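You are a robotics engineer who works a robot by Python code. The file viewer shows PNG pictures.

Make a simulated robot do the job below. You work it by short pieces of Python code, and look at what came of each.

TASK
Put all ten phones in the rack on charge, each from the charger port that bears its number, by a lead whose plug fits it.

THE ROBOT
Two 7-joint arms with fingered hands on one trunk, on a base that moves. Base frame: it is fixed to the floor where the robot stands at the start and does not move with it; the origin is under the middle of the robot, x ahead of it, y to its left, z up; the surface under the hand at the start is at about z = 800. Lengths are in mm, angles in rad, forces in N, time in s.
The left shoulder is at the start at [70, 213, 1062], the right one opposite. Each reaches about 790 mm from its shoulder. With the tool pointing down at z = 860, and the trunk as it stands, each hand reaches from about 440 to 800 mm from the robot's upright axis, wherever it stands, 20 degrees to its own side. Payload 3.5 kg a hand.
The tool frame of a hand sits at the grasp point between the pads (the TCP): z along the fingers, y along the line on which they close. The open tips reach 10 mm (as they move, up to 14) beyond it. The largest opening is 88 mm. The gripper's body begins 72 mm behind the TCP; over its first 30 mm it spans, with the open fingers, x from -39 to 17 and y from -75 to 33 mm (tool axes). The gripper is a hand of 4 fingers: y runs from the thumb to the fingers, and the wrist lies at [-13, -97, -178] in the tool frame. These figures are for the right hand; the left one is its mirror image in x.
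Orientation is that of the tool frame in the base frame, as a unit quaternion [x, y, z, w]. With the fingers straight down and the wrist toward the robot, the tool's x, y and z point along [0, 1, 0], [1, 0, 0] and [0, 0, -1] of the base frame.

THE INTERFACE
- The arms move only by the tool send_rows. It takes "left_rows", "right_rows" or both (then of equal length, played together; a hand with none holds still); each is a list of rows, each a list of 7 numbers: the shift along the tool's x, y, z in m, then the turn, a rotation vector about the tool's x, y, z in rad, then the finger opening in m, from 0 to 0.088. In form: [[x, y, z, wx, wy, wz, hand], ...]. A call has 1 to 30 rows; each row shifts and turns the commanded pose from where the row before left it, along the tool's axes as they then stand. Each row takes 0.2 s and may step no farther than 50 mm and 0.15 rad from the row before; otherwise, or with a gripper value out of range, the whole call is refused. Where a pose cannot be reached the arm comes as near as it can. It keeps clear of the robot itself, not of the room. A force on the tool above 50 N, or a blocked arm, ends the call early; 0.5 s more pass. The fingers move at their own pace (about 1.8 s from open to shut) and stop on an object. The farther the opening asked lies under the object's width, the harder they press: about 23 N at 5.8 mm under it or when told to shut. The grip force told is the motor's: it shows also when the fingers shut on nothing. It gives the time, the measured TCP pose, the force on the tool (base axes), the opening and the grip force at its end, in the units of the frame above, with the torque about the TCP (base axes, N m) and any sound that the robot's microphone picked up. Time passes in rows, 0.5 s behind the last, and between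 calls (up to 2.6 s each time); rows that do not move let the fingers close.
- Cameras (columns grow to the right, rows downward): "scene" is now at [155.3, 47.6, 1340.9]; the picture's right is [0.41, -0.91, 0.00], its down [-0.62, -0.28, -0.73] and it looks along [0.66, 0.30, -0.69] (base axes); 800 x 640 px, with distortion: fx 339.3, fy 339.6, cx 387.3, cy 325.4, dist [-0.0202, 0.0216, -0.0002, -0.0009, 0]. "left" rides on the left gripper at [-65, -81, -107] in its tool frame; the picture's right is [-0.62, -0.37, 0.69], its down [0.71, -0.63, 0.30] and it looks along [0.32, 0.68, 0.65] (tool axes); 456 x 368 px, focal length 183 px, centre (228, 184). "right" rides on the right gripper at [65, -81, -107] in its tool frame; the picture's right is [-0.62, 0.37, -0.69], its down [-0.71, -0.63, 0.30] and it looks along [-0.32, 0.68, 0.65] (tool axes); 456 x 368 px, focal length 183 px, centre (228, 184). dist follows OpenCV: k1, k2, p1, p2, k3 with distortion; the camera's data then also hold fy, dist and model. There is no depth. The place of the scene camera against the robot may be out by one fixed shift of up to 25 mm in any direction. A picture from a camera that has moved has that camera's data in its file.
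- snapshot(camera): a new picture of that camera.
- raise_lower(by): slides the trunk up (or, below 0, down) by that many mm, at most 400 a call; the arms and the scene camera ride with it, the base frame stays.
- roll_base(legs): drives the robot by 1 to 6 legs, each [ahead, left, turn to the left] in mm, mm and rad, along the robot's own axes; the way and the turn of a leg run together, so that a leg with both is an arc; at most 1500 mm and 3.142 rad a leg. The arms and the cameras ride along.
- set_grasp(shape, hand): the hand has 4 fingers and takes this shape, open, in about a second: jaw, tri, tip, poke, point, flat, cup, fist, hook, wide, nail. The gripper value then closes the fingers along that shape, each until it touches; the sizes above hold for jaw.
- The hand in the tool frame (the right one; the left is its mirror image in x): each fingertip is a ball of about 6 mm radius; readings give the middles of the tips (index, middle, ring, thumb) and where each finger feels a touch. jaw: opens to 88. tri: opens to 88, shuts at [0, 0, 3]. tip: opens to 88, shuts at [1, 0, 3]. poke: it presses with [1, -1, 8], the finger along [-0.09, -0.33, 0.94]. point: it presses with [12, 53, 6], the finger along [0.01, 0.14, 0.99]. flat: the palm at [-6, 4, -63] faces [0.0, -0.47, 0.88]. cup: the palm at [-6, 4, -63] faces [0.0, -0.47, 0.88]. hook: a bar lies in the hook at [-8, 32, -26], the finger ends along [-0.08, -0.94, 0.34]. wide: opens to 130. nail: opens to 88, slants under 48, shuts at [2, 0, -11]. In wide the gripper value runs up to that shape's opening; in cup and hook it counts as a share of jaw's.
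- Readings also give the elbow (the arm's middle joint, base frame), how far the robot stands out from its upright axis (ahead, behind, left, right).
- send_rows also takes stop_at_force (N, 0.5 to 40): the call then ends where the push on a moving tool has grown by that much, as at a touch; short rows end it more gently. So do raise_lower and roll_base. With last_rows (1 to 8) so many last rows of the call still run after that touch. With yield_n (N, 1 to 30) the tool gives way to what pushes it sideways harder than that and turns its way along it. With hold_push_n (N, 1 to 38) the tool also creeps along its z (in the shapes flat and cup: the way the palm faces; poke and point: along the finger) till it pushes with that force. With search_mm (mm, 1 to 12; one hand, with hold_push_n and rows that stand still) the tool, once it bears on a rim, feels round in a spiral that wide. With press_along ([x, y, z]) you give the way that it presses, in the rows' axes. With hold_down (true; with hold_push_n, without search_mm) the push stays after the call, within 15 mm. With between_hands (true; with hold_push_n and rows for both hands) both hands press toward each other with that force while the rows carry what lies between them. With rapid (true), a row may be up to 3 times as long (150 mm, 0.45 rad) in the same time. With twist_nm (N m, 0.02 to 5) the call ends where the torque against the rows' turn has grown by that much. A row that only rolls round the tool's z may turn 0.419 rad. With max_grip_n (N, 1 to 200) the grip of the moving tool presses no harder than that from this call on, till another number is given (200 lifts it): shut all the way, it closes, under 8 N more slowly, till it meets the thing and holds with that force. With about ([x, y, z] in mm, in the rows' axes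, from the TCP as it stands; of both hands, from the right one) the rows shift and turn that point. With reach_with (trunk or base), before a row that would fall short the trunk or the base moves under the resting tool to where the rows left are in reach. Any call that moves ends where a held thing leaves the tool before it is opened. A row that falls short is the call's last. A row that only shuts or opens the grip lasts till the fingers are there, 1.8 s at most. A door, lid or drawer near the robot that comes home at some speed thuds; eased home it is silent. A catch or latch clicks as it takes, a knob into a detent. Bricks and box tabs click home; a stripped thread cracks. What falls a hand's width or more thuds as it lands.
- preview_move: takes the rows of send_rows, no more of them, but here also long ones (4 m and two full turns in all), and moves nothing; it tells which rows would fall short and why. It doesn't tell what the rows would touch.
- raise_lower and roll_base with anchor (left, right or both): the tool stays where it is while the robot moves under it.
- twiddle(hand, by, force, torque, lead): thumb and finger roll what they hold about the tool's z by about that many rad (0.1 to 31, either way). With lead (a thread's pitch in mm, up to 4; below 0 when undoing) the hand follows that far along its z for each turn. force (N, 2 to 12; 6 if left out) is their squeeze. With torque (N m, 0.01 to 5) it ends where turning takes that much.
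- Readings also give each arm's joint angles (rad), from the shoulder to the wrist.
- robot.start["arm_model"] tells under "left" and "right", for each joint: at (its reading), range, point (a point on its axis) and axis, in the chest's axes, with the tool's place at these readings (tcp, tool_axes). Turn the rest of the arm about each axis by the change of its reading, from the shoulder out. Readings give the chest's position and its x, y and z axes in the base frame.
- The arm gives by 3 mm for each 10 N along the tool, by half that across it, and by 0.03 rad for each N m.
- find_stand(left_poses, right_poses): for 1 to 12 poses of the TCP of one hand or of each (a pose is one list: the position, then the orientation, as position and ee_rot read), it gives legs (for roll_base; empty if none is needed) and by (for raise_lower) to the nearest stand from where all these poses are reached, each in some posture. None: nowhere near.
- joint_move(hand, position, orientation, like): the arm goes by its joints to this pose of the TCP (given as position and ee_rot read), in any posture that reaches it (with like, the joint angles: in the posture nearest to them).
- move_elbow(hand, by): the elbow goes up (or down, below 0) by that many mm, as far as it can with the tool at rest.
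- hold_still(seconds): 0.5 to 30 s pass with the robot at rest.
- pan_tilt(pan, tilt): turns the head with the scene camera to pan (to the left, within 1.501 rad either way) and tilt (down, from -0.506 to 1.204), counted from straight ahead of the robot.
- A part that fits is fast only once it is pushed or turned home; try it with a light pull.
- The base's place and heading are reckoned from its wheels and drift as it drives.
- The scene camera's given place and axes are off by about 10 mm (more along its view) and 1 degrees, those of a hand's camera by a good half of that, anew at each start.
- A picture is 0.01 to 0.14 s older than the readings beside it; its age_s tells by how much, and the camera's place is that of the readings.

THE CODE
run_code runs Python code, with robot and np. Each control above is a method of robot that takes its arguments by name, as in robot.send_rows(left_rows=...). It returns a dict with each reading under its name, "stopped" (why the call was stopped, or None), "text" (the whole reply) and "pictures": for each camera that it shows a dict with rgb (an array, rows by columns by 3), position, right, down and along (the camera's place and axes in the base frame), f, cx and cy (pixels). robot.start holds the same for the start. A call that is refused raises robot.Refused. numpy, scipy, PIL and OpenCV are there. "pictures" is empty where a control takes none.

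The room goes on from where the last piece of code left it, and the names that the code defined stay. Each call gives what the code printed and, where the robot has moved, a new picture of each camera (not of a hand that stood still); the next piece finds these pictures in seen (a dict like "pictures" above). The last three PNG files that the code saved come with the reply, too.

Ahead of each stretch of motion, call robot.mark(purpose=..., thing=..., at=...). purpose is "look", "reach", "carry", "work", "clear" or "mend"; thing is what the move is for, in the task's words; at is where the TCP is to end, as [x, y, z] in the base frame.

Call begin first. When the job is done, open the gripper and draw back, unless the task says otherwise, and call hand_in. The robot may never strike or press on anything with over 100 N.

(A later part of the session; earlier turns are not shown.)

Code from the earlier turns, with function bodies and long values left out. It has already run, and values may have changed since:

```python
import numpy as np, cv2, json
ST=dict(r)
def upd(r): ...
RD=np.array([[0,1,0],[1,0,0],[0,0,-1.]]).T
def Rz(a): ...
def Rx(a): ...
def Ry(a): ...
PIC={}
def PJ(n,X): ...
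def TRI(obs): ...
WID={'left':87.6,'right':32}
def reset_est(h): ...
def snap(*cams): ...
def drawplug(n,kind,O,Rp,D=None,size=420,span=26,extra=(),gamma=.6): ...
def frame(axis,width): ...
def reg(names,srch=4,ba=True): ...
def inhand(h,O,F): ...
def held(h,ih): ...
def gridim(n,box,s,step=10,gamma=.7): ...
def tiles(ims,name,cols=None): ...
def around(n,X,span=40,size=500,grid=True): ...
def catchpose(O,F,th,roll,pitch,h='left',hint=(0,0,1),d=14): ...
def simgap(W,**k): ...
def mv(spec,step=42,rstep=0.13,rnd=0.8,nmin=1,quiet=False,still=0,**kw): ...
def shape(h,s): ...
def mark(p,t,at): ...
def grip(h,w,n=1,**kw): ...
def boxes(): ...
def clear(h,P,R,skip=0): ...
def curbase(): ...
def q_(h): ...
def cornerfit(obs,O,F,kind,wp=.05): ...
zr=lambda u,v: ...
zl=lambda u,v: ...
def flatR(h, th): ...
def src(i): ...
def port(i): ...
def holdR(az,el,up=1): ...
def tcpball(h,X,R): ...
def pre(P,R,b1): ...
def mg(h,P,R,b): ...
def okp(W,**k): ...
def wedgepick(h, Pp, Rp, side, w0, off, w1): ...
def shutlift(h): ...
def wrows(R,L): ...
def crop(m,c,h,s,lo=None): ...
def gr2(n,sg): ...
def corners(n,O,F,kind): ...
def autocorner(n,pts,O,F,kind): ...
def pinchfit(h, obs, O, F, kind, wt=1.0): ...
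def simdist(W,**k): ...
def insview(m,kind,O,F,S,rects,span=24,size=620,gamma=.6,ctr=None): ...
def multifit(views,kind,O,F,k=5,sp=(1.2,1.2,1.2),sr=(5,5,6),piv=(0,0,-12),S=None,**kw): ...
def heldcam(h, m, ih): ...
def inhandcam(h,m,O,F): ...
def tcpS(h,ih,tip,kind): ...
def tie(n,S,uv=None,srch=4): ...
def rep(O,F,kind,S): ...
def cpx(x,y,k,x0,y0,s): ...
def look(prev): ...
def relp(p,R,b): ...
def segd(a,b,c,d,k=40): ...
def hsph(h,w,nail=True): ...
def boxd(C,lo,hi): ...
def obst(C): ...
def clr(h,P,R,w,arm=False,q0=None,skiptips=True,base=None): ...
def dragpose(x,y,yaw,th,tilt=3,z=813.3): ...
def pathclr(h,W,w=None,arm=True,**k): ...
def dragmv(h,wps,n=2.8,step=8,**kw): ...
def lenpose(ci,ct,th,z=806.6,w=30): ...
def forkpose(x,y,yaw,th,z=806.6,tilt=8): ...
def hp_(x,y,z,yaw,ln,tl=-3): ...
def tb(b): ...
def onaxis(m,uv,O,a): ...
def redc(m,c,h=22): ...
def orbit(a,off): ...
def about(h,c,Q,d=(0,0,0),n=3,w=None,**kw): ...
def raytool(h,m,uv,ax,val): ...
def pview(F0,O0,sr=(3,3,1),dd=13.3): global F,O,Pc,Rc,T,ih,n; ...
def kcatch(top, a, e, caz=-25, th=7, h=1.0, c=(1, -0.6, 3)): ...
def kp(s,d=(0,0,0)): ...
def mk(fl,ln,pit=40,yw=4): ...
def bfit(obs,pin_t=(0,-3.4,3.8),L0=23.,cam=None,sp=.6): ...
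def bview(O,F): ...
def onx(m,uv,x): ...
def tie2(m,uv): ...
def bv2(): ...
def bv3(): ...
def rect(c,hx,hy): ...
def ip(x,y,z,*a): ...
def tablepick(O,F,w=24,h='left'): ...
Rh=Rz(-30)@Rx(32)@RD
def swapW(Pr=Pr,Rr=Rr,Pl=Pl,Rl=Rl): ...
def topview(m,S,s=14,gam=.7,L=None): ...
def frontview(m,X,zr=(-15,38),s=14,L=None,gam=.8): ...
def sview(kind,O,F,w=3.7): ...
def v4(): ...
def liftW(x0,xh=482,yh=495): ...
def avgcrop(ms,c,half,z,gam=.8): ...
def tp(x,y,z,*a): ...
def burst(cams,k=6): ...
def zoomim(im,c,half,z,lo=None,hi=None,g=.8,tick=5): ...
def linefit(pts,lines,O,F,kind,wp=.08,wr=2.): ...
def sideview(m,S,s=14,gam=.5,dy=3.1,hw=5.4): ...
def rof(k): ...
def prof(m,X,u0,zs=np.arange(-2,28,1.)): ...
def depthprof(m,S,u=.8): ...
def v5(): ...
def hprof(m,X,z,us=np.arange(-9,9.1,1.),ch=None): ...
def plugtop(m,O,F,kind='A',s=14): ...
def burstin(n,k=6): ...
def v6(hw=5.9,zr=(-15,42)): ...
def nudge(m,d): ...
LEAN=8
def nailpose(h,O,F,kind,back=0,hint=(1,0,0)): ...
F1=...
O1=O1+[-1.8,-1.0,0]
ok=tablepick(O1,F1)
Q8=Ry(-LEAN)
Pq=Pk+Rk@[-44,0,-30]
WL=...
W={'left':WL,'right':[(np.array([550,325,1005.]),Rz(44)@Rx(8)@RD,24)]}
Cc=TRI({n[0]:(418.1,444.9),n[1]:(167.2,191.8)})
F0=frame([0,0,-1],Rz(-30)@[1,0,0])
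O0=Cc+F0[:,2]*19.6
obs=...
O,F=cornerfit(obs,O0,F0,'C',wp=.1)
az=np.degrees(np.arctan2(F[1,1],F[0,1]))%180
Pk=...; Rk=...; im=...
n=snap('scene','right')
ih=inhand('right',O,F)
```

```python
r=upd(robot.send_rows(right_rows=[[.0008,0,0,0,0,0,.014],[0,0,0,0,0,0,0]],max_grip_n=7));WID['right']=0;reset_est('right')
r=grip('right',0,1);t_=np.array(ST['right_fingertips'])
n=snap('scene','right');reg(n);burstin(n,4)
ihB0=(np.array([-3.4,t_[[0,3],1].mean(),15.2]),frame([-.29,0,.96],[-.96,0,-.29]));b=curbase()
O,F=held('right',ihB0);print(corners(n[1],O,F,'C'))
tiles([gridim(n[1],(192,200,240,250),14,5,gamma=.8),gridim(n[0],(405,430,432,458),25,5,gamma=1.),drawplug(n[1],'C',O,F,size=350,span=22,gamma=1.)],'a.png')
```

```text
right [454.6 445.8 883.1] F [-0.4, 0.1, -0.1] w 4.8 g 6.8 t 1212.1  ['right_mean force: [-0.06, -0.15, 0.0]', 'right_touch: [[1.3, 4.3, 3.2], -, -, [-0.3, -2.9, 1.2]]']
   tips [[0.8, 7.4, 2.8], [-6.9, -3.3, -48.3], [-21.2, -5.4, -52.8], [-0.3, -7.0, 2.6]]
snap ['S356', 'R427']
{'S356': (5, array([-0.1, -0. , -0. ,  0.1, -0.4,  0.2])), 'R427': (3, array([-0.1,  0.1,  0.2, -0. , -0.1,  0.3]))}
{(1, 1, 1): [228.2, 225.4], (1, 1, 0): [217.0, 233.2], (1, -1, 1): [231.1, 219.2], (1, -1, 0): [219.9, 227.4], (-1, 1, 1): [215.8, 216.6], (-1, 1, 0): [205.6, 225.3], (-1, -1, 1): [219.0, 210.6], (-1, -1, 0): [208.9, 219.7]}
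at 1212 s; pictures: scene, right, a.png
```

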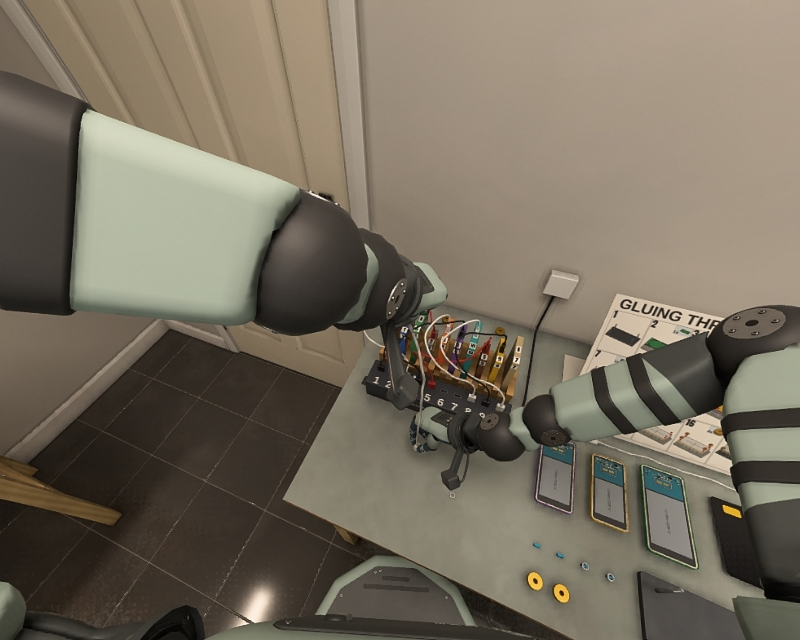

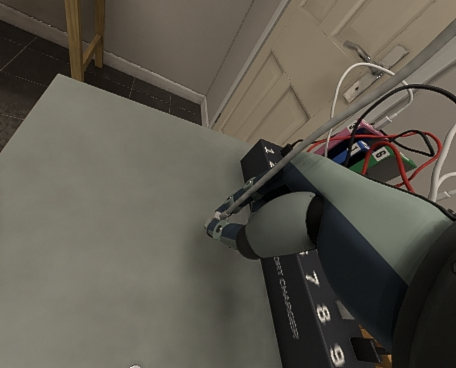

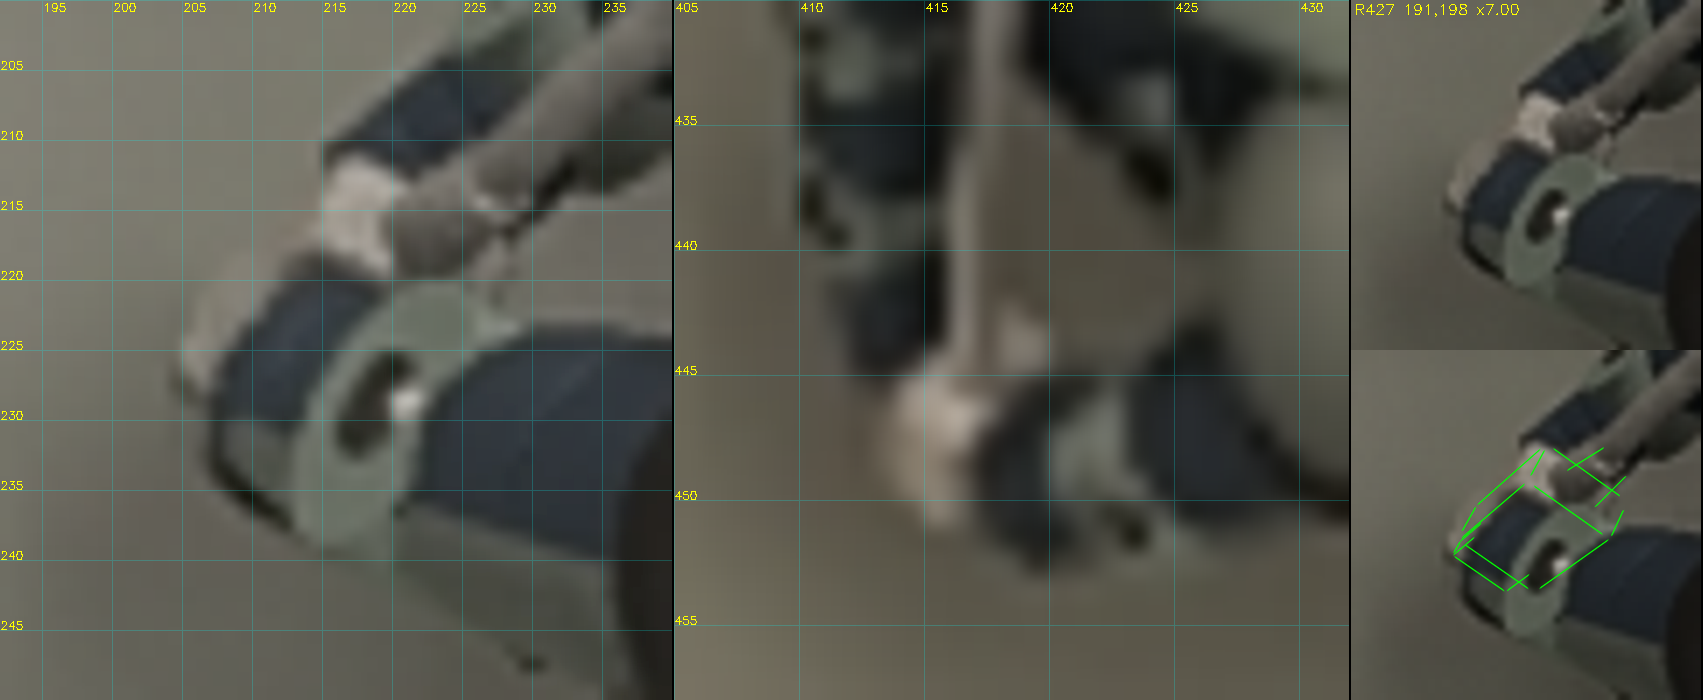

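```python
W=swapW();W['left']=[(p,R_@Q8,w) for p,R_,w in W['left']];simgap(W,step=34)
assert okp(W,step=34)
mark('carry','white lead for phone 7',W['left'][-1][0]);r=mv(W,step=34)
print(ST['right_fingertips'],ST['left_fingertips'])
t_=np.array(ST['right_fingertips']);assert t_[0,1]-t_[3,1]>13 and abs(t_[0,0]-t_[3,0])<4
F=frame([0,0,-1],Rz(102)@[1,0,0]);O=np.array([491,484,883.])
Pk,Rk=catchpose(O,F,14,0,0,'left',Rz(12)@[1,0,0],12.5);Pq=Pk+Rk@[52,-4,-30]
W={'left':[(np.array([500,524,945.]),Rz(-15)@Rx(-25)@RD,60),(Pq,Rk,26)]}
assert okp(W,step=20,rstep=.11)
mark('reach','charger plug for port 7',Pk);shape('left','tip')
r=mv(W,step=20,rstep=.11);upd(robot.hold_still(seconds=4))
n=snap('scene','left','right');reg(n);n=snap('scene','left','right');reg(n)
tiles([around(m,O+[0,0,15],36,600) for m in n],'a.png')
```

```text
gaps [165, 159, 152, 144, 126, 107, 107, 114, 114, 107, 114, 113, 120]
right [ 544.3  466.2 1171.2] F [0.2, 0.2, -0.4] w 4.8 g 7.1 t 1215.9  ['right_touch: [[1.6, 4.6, 3.6], -, -, [0.3, -3.2, 2.8]]']
   err [-0.9  1.5 -1. ] [-0.4  0.2  0. ] q [2.5, 0.5, 0.7, 2.0, 0.2, -0.4, -1.4]
left [509.6 483.4 945. ] F [0.7, 0.6, -0.7] w 12.3 g 4.9 t 1215.9  ['left_touch: [[-2.8, 5.9, -11.2], -, -, [-1.5, -8.4, -11.7]]']
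   err [2.1 1.9 0. ] [ 0.  -0.1  0.2] q [1.5, 0.4, 0.9, 1.3, -0.0, -0.7, -0.9]
[[0.8, 7.4, 2.8], [-7.2, -2.5, -49.4], [-21.0, -4.3, -54.9], [1.3, -7.0, 1.8]] [[-2.8, 11.2, -11.1], [7.0, -1.6, -47.9], [21.3, -4.0, -54.4], [-2.4, -13.5, -12.2]]
left [474.9 540.9 914.7] F [0.3, 0.5, 0.8] w 30.4 g 1.4 t 1219.7  []
   err [-0.1  0.7 -0.4] [-0.1  0.1  0.1] q [1.7, 0.5, 0.8, 2.1, 0.4, 0.8, -0.3]
snap ['S357', 'L407', 'R428']
{'S357': (12, array([-0. , -0. ,  0.1,  0. , -0.5,  0.2])), 'L407': (7, array([ 0.2, -0.2, -0.6,  0.5,  0.5,  0. ])), 'R428': (8, array([ 0.3,  0.5, -0. , -1. ,  0.6, -0.6]))}
snap ['S358', 'L408', 'R429']
{'S358': (12, array([-0. , -0. ,  0.1,  0. , -0.5,  0.2])), 'L408': (7, array([ 0.2, -0.2, -0.6,  0.5,  0.5,  0. ])), 'R429': (8, array([ 0.3,  0.5, -0. , -1. ,  0.6, -0.6]))}
at 1224 s; pictures: scene, right, left, a.png
```

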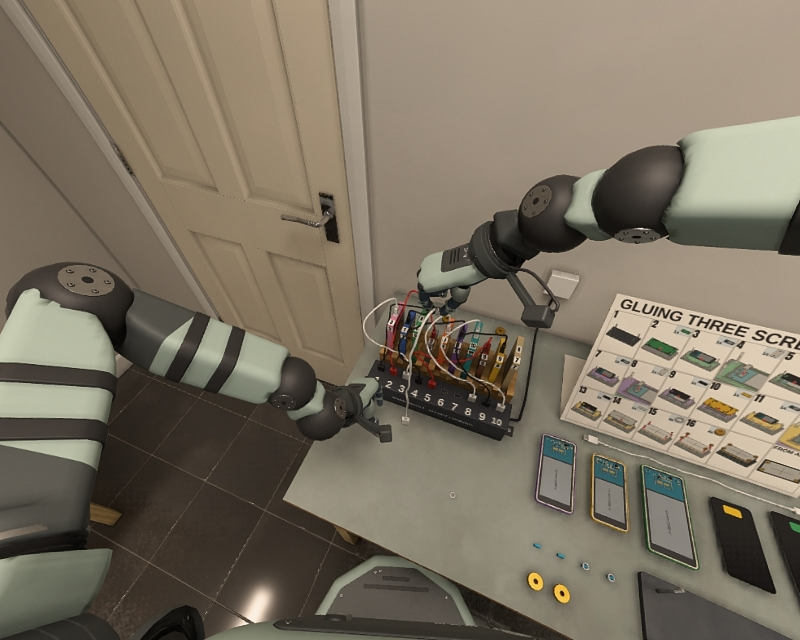

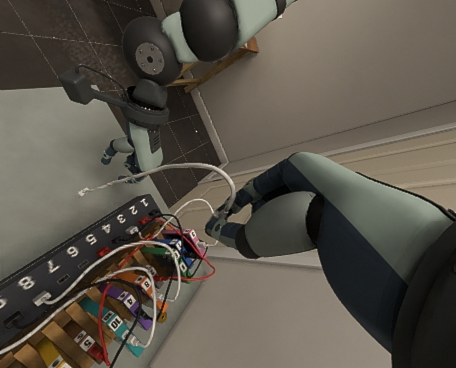

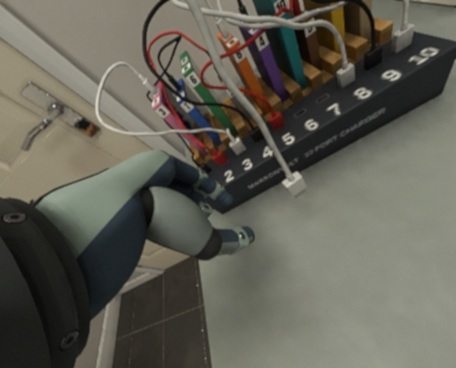

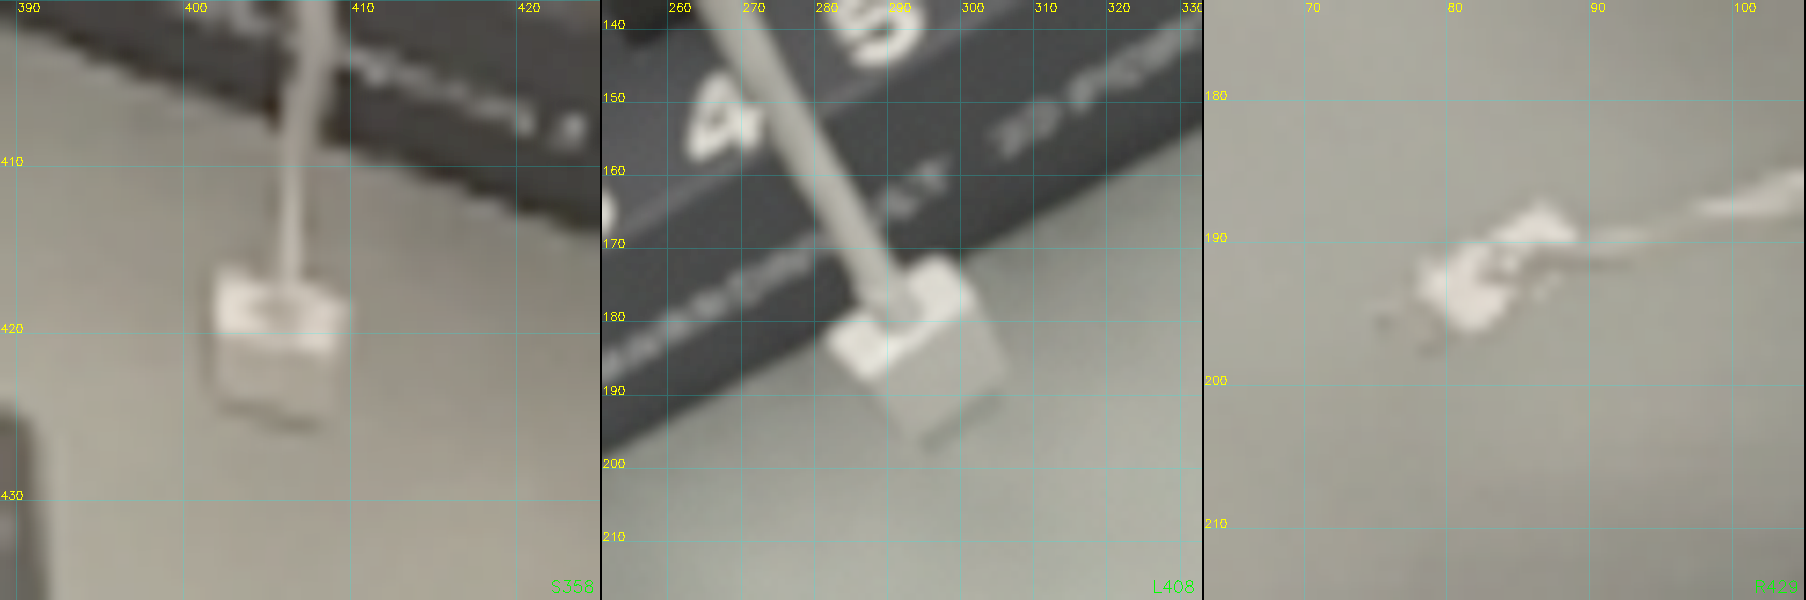

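```python
Cc=TRI({n[0]:(405.9,418.9),n[1]:(292,179.4),n[2]:(83.6,191.8)});print(Cc,[PJ(m,Cc).round(1) for m in n])
F0=frame([0,0,-1],Rz(100)@[1,0,0]);O0=Cc+F0[:,2]*19.8
obs=autocorner(n[1],[((281.8,182),1),((297.2,170.8),1),((302.3,177.2),1),((287.2,188.3),1),((293.8,197),0),((307,187.6),0)],O0,F0,'A')+autocorner(n[0],[((402.2,416.5),1),((409.9,418),1),((409,421.3),1),((402,420),1)],O0,F0,'A')+autocorner(n[2],[((78.2,193),1),((86.6,187.3),1),((89.3,190),1),((81.8,196.3),1)],O0,F0,'A')
O,F=cornerfit(obs,O0,F0,'A',wp=.1);az=np.degrees(np.arctan2(F[1,1],F[0,1]));print(O,F.T,'normal yaw',az)
im=[drawplug(m,'A',O,F,size=300,span=24,gamma=1.2) for m in n]
if abs(F[2,2])>.99 and -5<az<25:
    Pk,Rk=catchpose(O,F,15,0,0,'left',Rz(az)@[1,0,0],12.5)
    mv({'left':[(Pk+Rk@[18,0,-5],Rk,24),(Pk,Rk,21,8)]},step=14,still=2)
    n=snap('scene','left','right');reg(n)
    ih=inhand('left',O,F);print('pinch pt',ih[0]-12.5*ih[1][:,2],ST['left_fingertips'])
    im+=[drawplug(m,'A',O,F,size=300,span=24,gamma=1.) for m in n]
tiles(im,'a.png')
```

```text
[487.18 484.86 901.2 ] [array([406. , 419.1]), array([292.4, 179.4]), array([ 84.1, 191.8])]
[(1, 1, 1), (-1, 1, 1), (-1, -1, 1), (1, -1, 1), (1, -1, 0), (-1, -1, 0)]
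[(1, 1, 1), (-1, 1, 1), (-1, -1, 1), (1, -1, 1)]
[(-1, -1, 1), (1, -1, 1), (1, 1, 1), (-1, 1, 1)]
rms 0.42
[487.08 485.08 881.55] [[-0.19  0.98 -0.  ]
 [ 0.98  0.19  0.01]
 [ 0.01 -0.   -1.  ]] normal yaw 10.897439509194015
left [486.3 485.9 897.2] F [0.7, -0.7, 0.6] w 21.3 g 0.0 t 1225.8  ['left_mean force: [-0.06, -0.04, -0.04]']
   err [-1.4 -0.5  0.9] [-0.   0.   0.2] q [1.6, 0.3, 0.9, 2.0, 0.5, 0.8, -0.3]
snap ['S359', 'L409', 'R430']
{'S359': (11, array([-0.1, -0. ,  0. ,  0.1, -0.5,  0.1])), 'L409': (7, array([ 0.1, -0.9, -0.6,  1.1,  0.4, -0.1])), 'R430': (8, array([ 0.3,  0.6, -0.1, -1.2,  0.4, -0.7]))}
in hand left [ 3.32  0.74 15.45] axis [ 0.26 -0.    0.97] width [ 0.97  0.01 -0.26]
pinch pt [0.07 0.76 3.38] [[-0.3, 17.2, 3.9], [8.1, -3.5, -39.8], [20.9, -6.0, -47.1], [0.0, -16.8, 2.3]]
at 1226 s; pictures: scene, left, a.png
```

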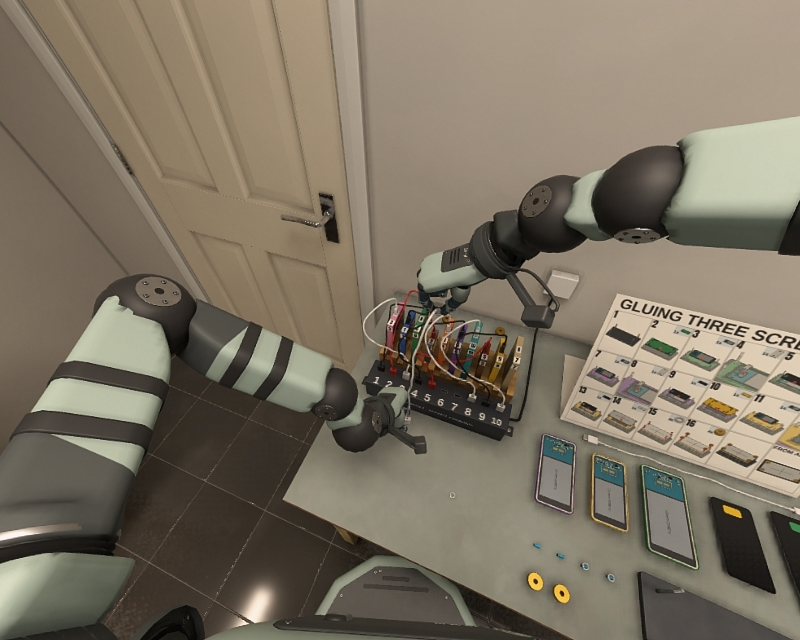

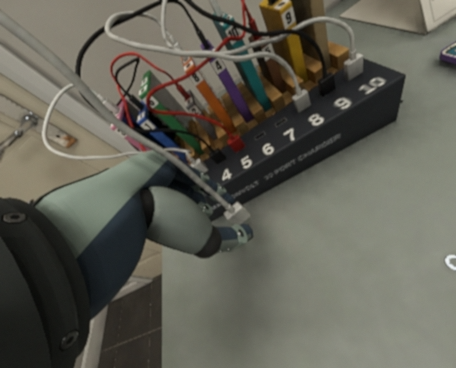

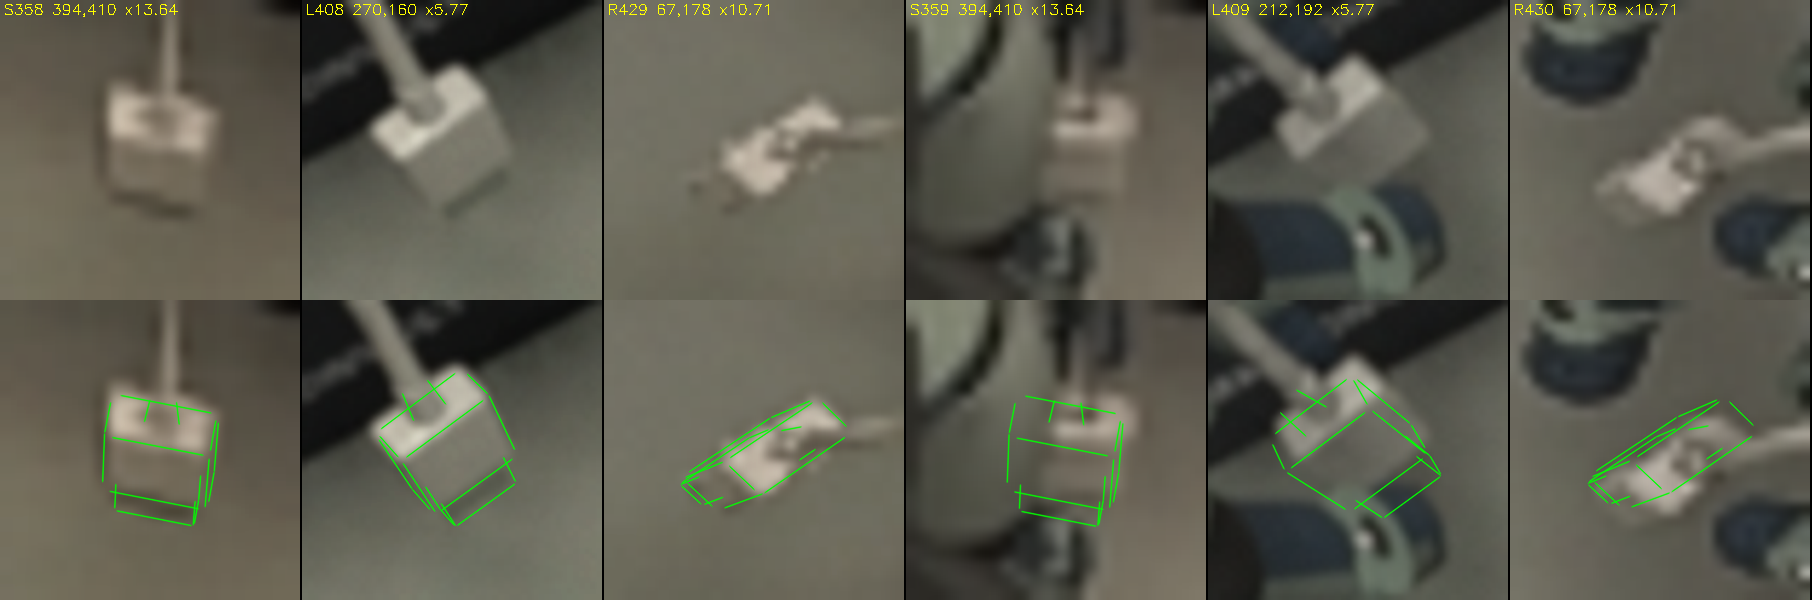

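```python
Pk,Rk=catchpose(O,F,18.5,0,0,'left',Rz(az)@[1,0,0],12.5)
mv({'left':[(Pk+Rk@[0,.7,0],Rk,17)]},step=14,rstep=.035,still=4)
n=snap('scene','left','right');reg(n)
ih=inhand('left',O,F);print('pinch pt',ih[0]-12.5*ih[1][:,2],ST['left_fingertips'])
tiles([drawplug(m,'A',O,F,size=400,span=24,gamma=1.) for m in n],'a.png')
```

```text
left [487.5 486.2 896.9] F [-0.8, -0.3, -0.7] w 16.9 g 0.1 t 1227.9  ['left_mean force: [0.11, 0.04, -0.19]']
   err [ 0.2 -0.9  0.5] [ 0.3 -0.1  0. ] q [1.6, 0.3, 0.9, 2.0, 0.4, 0.8, -0.3]
snap ['S360', 'L410', 'R431']
{'S360': (10, array([-0.1, -0. ,  0. ,  0.1, -0.5,  0.2])), 'L410': (7, array([ 0.4, -0.9, -0.4,  1. ,  0.6, -0.1])), 'R431': (8, array([ 0.3,  0.6, -0.1, -1.1,  0.5, -0.7]))}
in hand left [ 3.96 -0.57 14.98] axis [ 0.31 -0.    0.95] width [ 0.95 -0.   -0.31]
pinch pt [ 0.05 -0.55  3.11] [[-0.6, 14.2, 2.3], [7.3, -3.2, -39.5], [20.9, -6.0, -47.1], [-0.2, -14.5, 3.2]]
at 1228 s; pictures: scene, left, a.png
```

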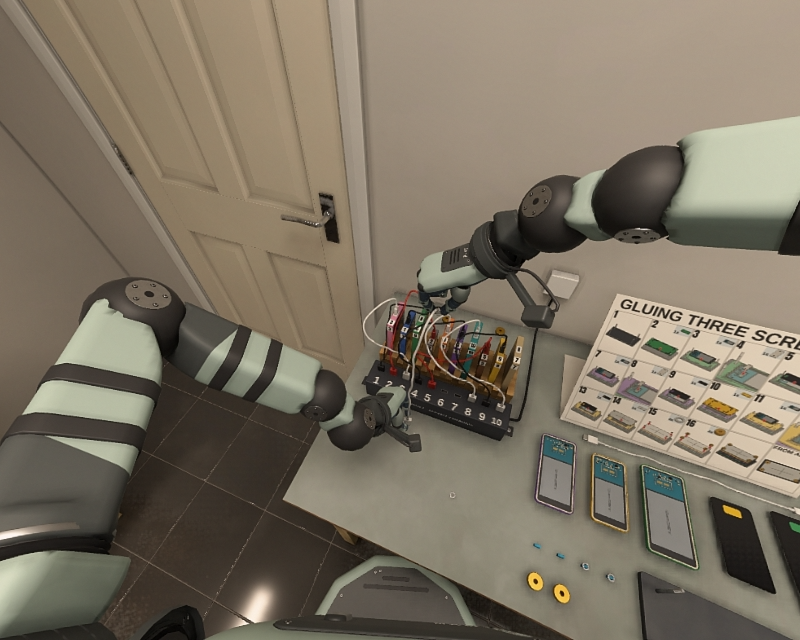

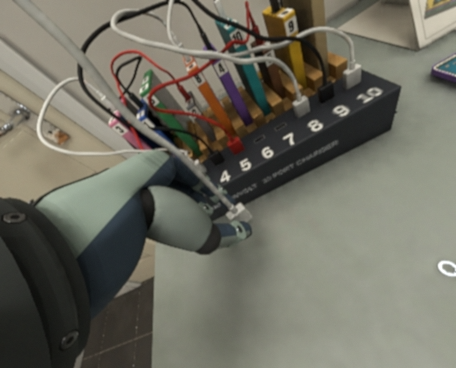

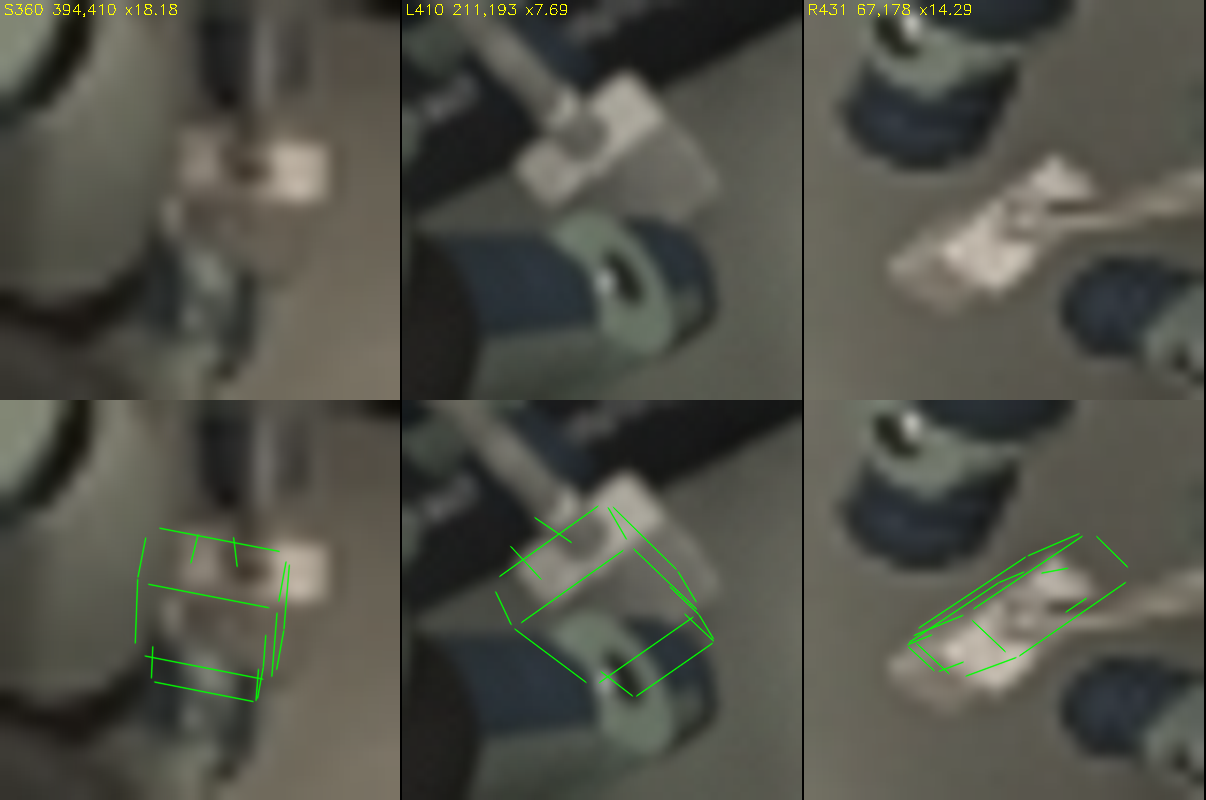

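```python
ims=[]
for i in range(4):
    upd(robot.hold_still(seconds=.5));n=snap('scene','left','right');ims.append(np.concatenate([crop(n[2],(81,193),14,12),crop(n[1],(236,216),21,8)],0))
reg(n);tiles(ims,'a.png')
tiles([gridim(n[1],(0,0,300,260),3,20,gamma=.9),gridim(n[2],(50,120,250,260),5,10,gamma=.9)],'b.png')
```

```text
snap ['S361', 'L411', 'R432']
snap ['S362', 'L412', 'R433']
snap ['S363', 'L413', 'R434']
snap ['S364', 'L414', 'R435']
{'S364': (10, array([-0.1, -0. ,  0. ,  0.1, -0.5,  0.2])), 'L414': (7, array([ 0.4, -0.9, -0.4,  1. ,  0.6, -0.1])), 'R435': (8, array([ 0.3,  0.6, -0.1, -1.1,  0.4, -0.6]))}
at 1230 s; pictures: scene, a.png, b.png
```

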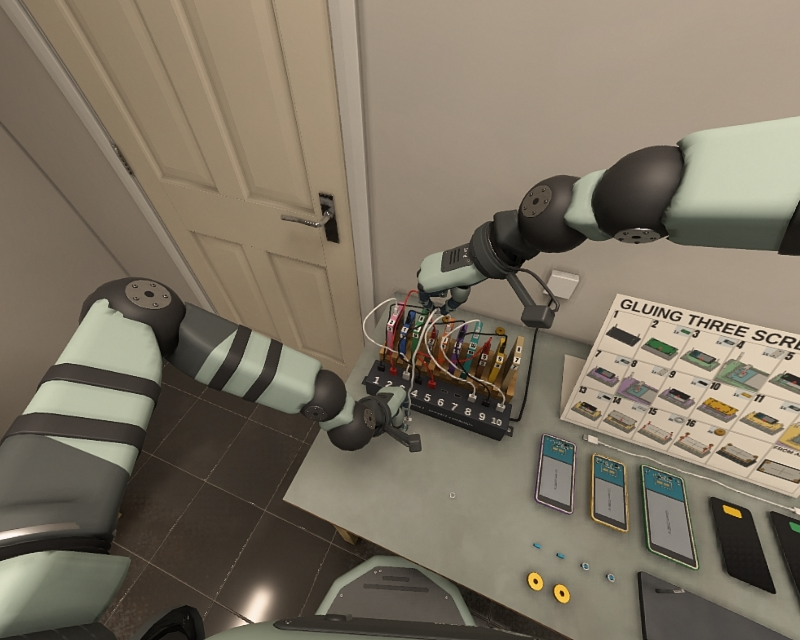

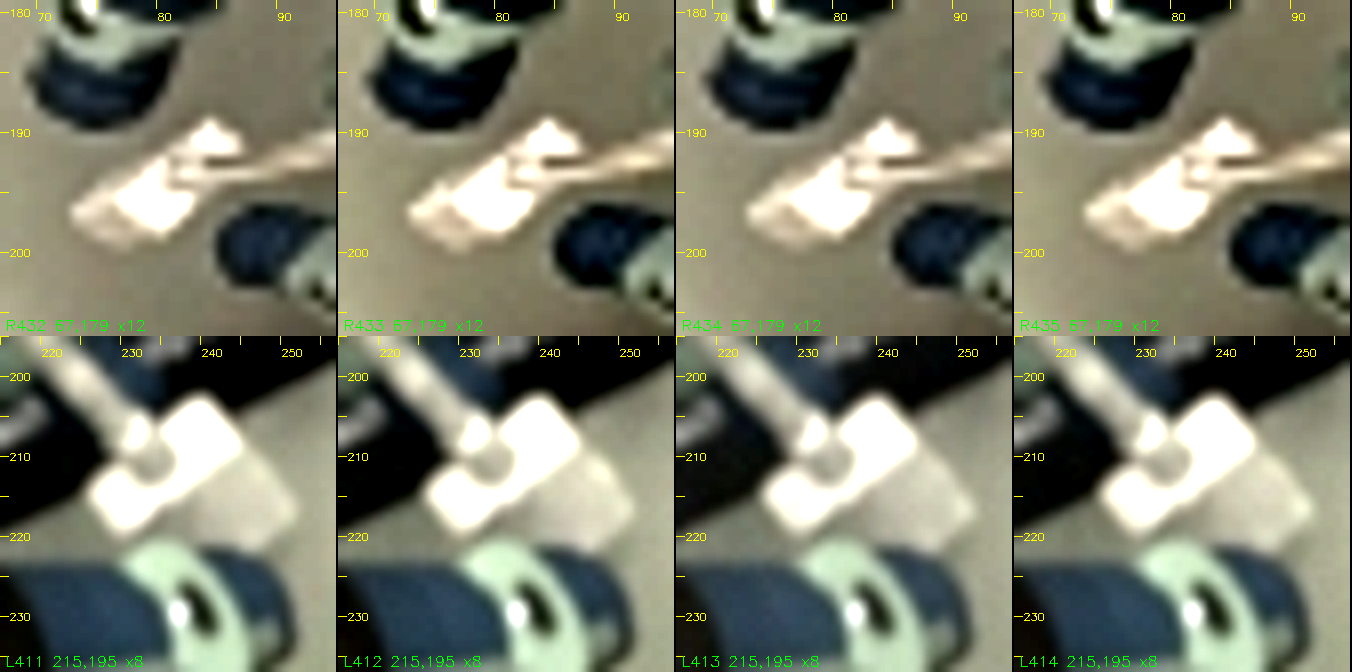

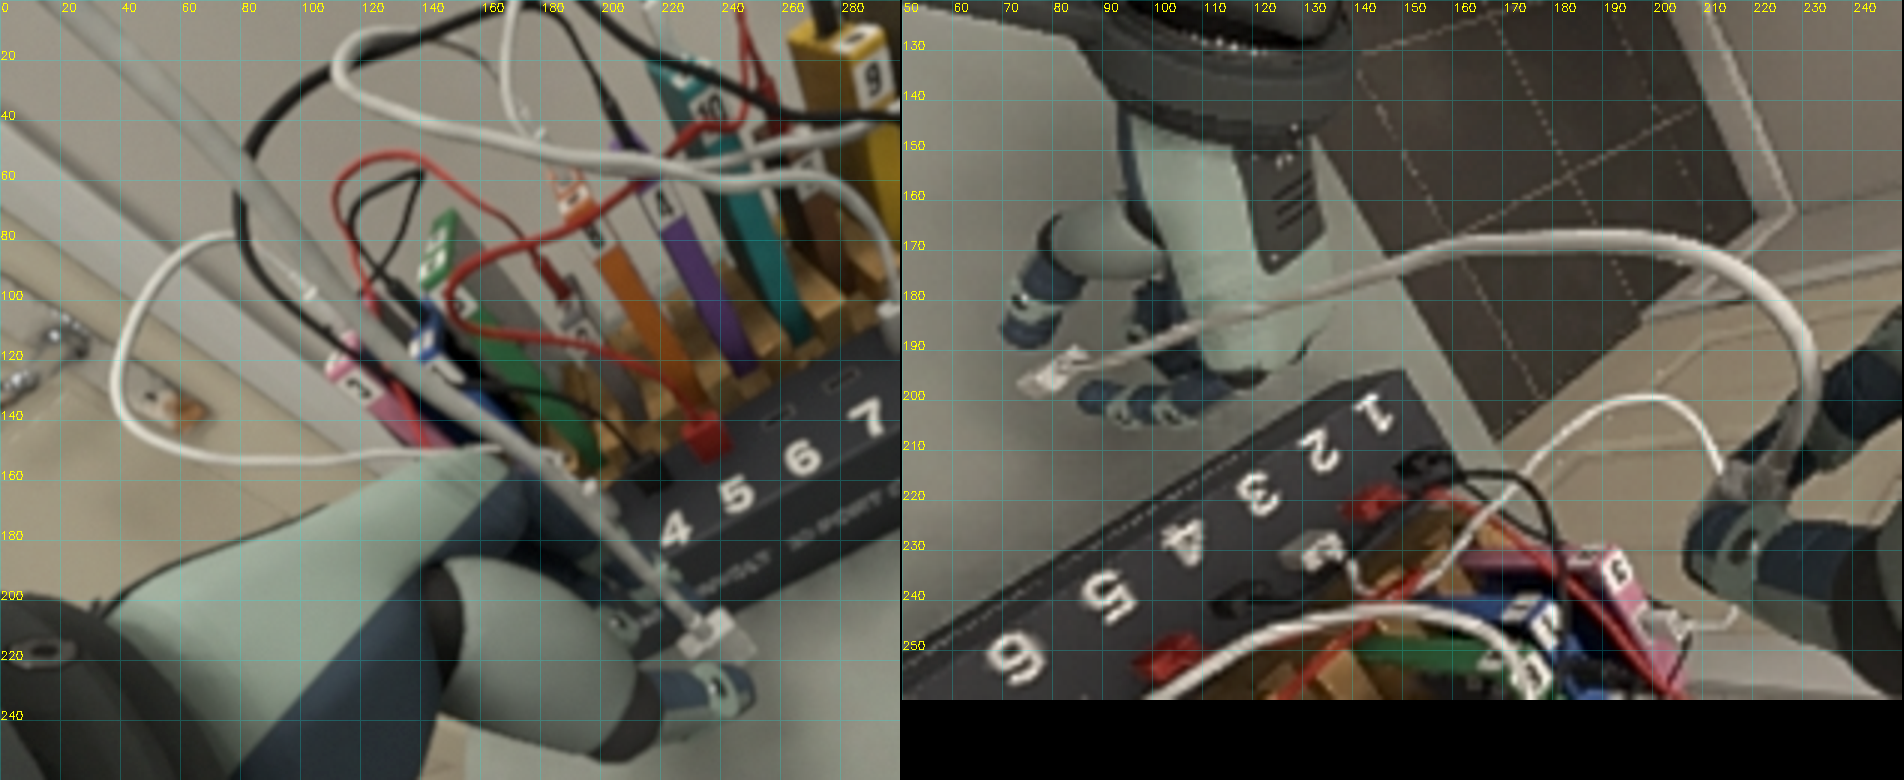

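```python
print(ST['right_fingertips'],ST['right_grip_force'])
O0=O+[1,-4,0]
obs=autocorner(n[1],[((224.6,214.7),1),((238.7,202.5),1),((243.5,208.7),1),((230.3,219.2),1),((250.5,216.8),0)],O0,F,'A')+autocorner(n[0],[((404.2,417.4),1),((411.8,418.1),1),((411.6,421.1),1),((404,420.6),1)],O0,F,'A')+autocorner(n[2],[((76.3,195.7),1),((84.2,189),1),((87,191.7),1),((80.5,198.3),1)],O0,F,'A')
O,F=cornerfit(obs,O0,F,'A',wp=.1);az=np.degrees(np.arctan2(F[1,1],F[0,1]));print(O,F.T,'normal yaw',az)
ih=inhand('left',O,F);print('pinch pt',ih[0]-12.5*ih[1][:,2])
tiles([drawplug(m,'A',O,F,size=400,span=24,gamma=1.) for m in n],'a.png')
```

```text
[[0.9, 6.5, 2.5], [-7.2, -2.5, -49.4], [-21.0, -4.3, -54.9], [0.0, -8.5, 1.5]] 7.3
[(1, 1, 1), (-1, 1, 1), (-1, -1, 1), (1, -1, 1), (-1, -1, 0)]
[(1, 1, 1), (-1, 1, 1), (-1, -1, 1), (1, -1, 1)]
[(-1, -1, 1), (1, -1, 1), (1, 1, 1), (-1, 1, 1)]
rms 0.49
[489.66 483.78 881.31] [[-0.34  0.94  0.08]
 [ 0.94  0.34  0.1 ]
 [ 0.07  0.11 -0.99]] normal yaw 19.760010142631874
in hand left [ 2.38  1.72 15.79] axis [0.4  0.08 0.91] width [ 0.91 -0.16 -0.39]
pinch pt [-2.64  0.76  4.38]
at 1230 s; pictures: a.png
```

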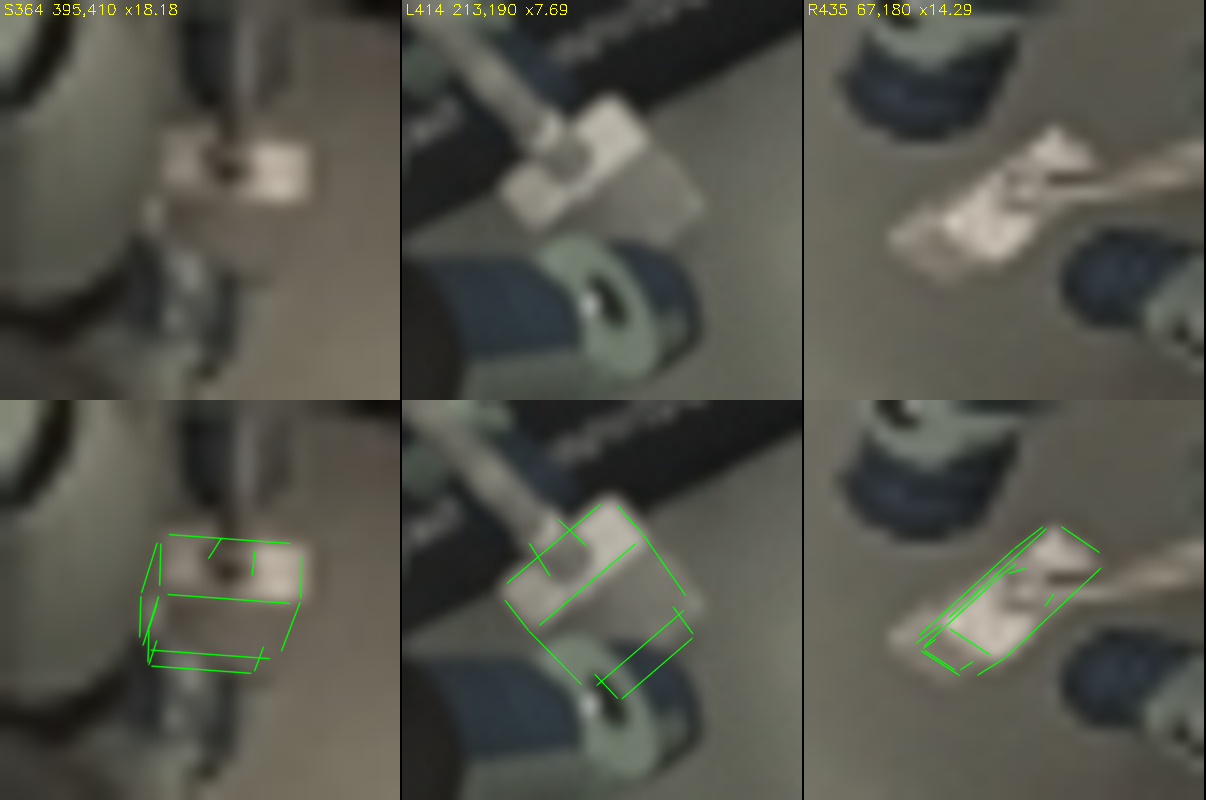

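```python
Ot=O-19.8*F[:,2];F=frame([0,0,-1],Rz(az+90)@[1,0,0]);O=Ot+19.8*F[:,2];print(O)
Pk,Rk=catchpose(O,F,17,0,0,'left',Rz(az)@[1,0,0],12.5)
mv({'left':[(Pk+Rk@[0,.7,0],Rk,17)]},step=14,rstep=.06,still=3)
n=snap('scene','left','right');reg(n)
ih=inhand('left',O,F);print('pinch pt',ih[0]-12.5*ih[1][:,2],ST['left_fingertips'],ST['right_fingertips'])
tiles([drawplug(m,'A',O,F,size=400,span=24,gamma=1.) for m in n],'a.png')
```

```text
[488.35 481.69 881.15]
left [488.7 482.8 896.4] F [-0.2, -0.1, 0.1] w 16.9 g 0.1 t 1231.2  ['left_mean force: [-0.04, 0.28, 0.11]']
   err [ 0.6 -1.  -0.5] [-0.   0.  -0.3] q [1.5, 0.3, 1.0, 2.0, 0.7, 0.9, -0.0]
snap ['S365', 'L415', 'R436']
{'S365': (12, array([-0.1, -0. ,  0. ,  0. , -0.6,  0.2])), 'L415': (7, array([ 0.6, -0.5,  0.8,  0.3,  0. ,  0.2])), 'R436': (8, array([ 0.3,  0.6, -0.1, -1. ,  0.4, -0.6]))}
in hand left [ 3.68 -0.73 14.73] axis [ 0.29 -0.    0.96] width [ 0.96 -0.01 -0.29]
pinch pt [ 0.01 -0.71  2.78] [[-0.6, 14.2, 2.3], [7.3, -3.2, -39.5], [20.9, -6.0, -47.1], [-0.2, -14.5, 3.2]] [[0.9, 6.5, 2.5], [-7.2, -2.5, -49.4], [-21.0, -4.3, -54.9], [2.1, -8.5, 1.2]]
at 1231 s; pictures: scene, left, a.png
```

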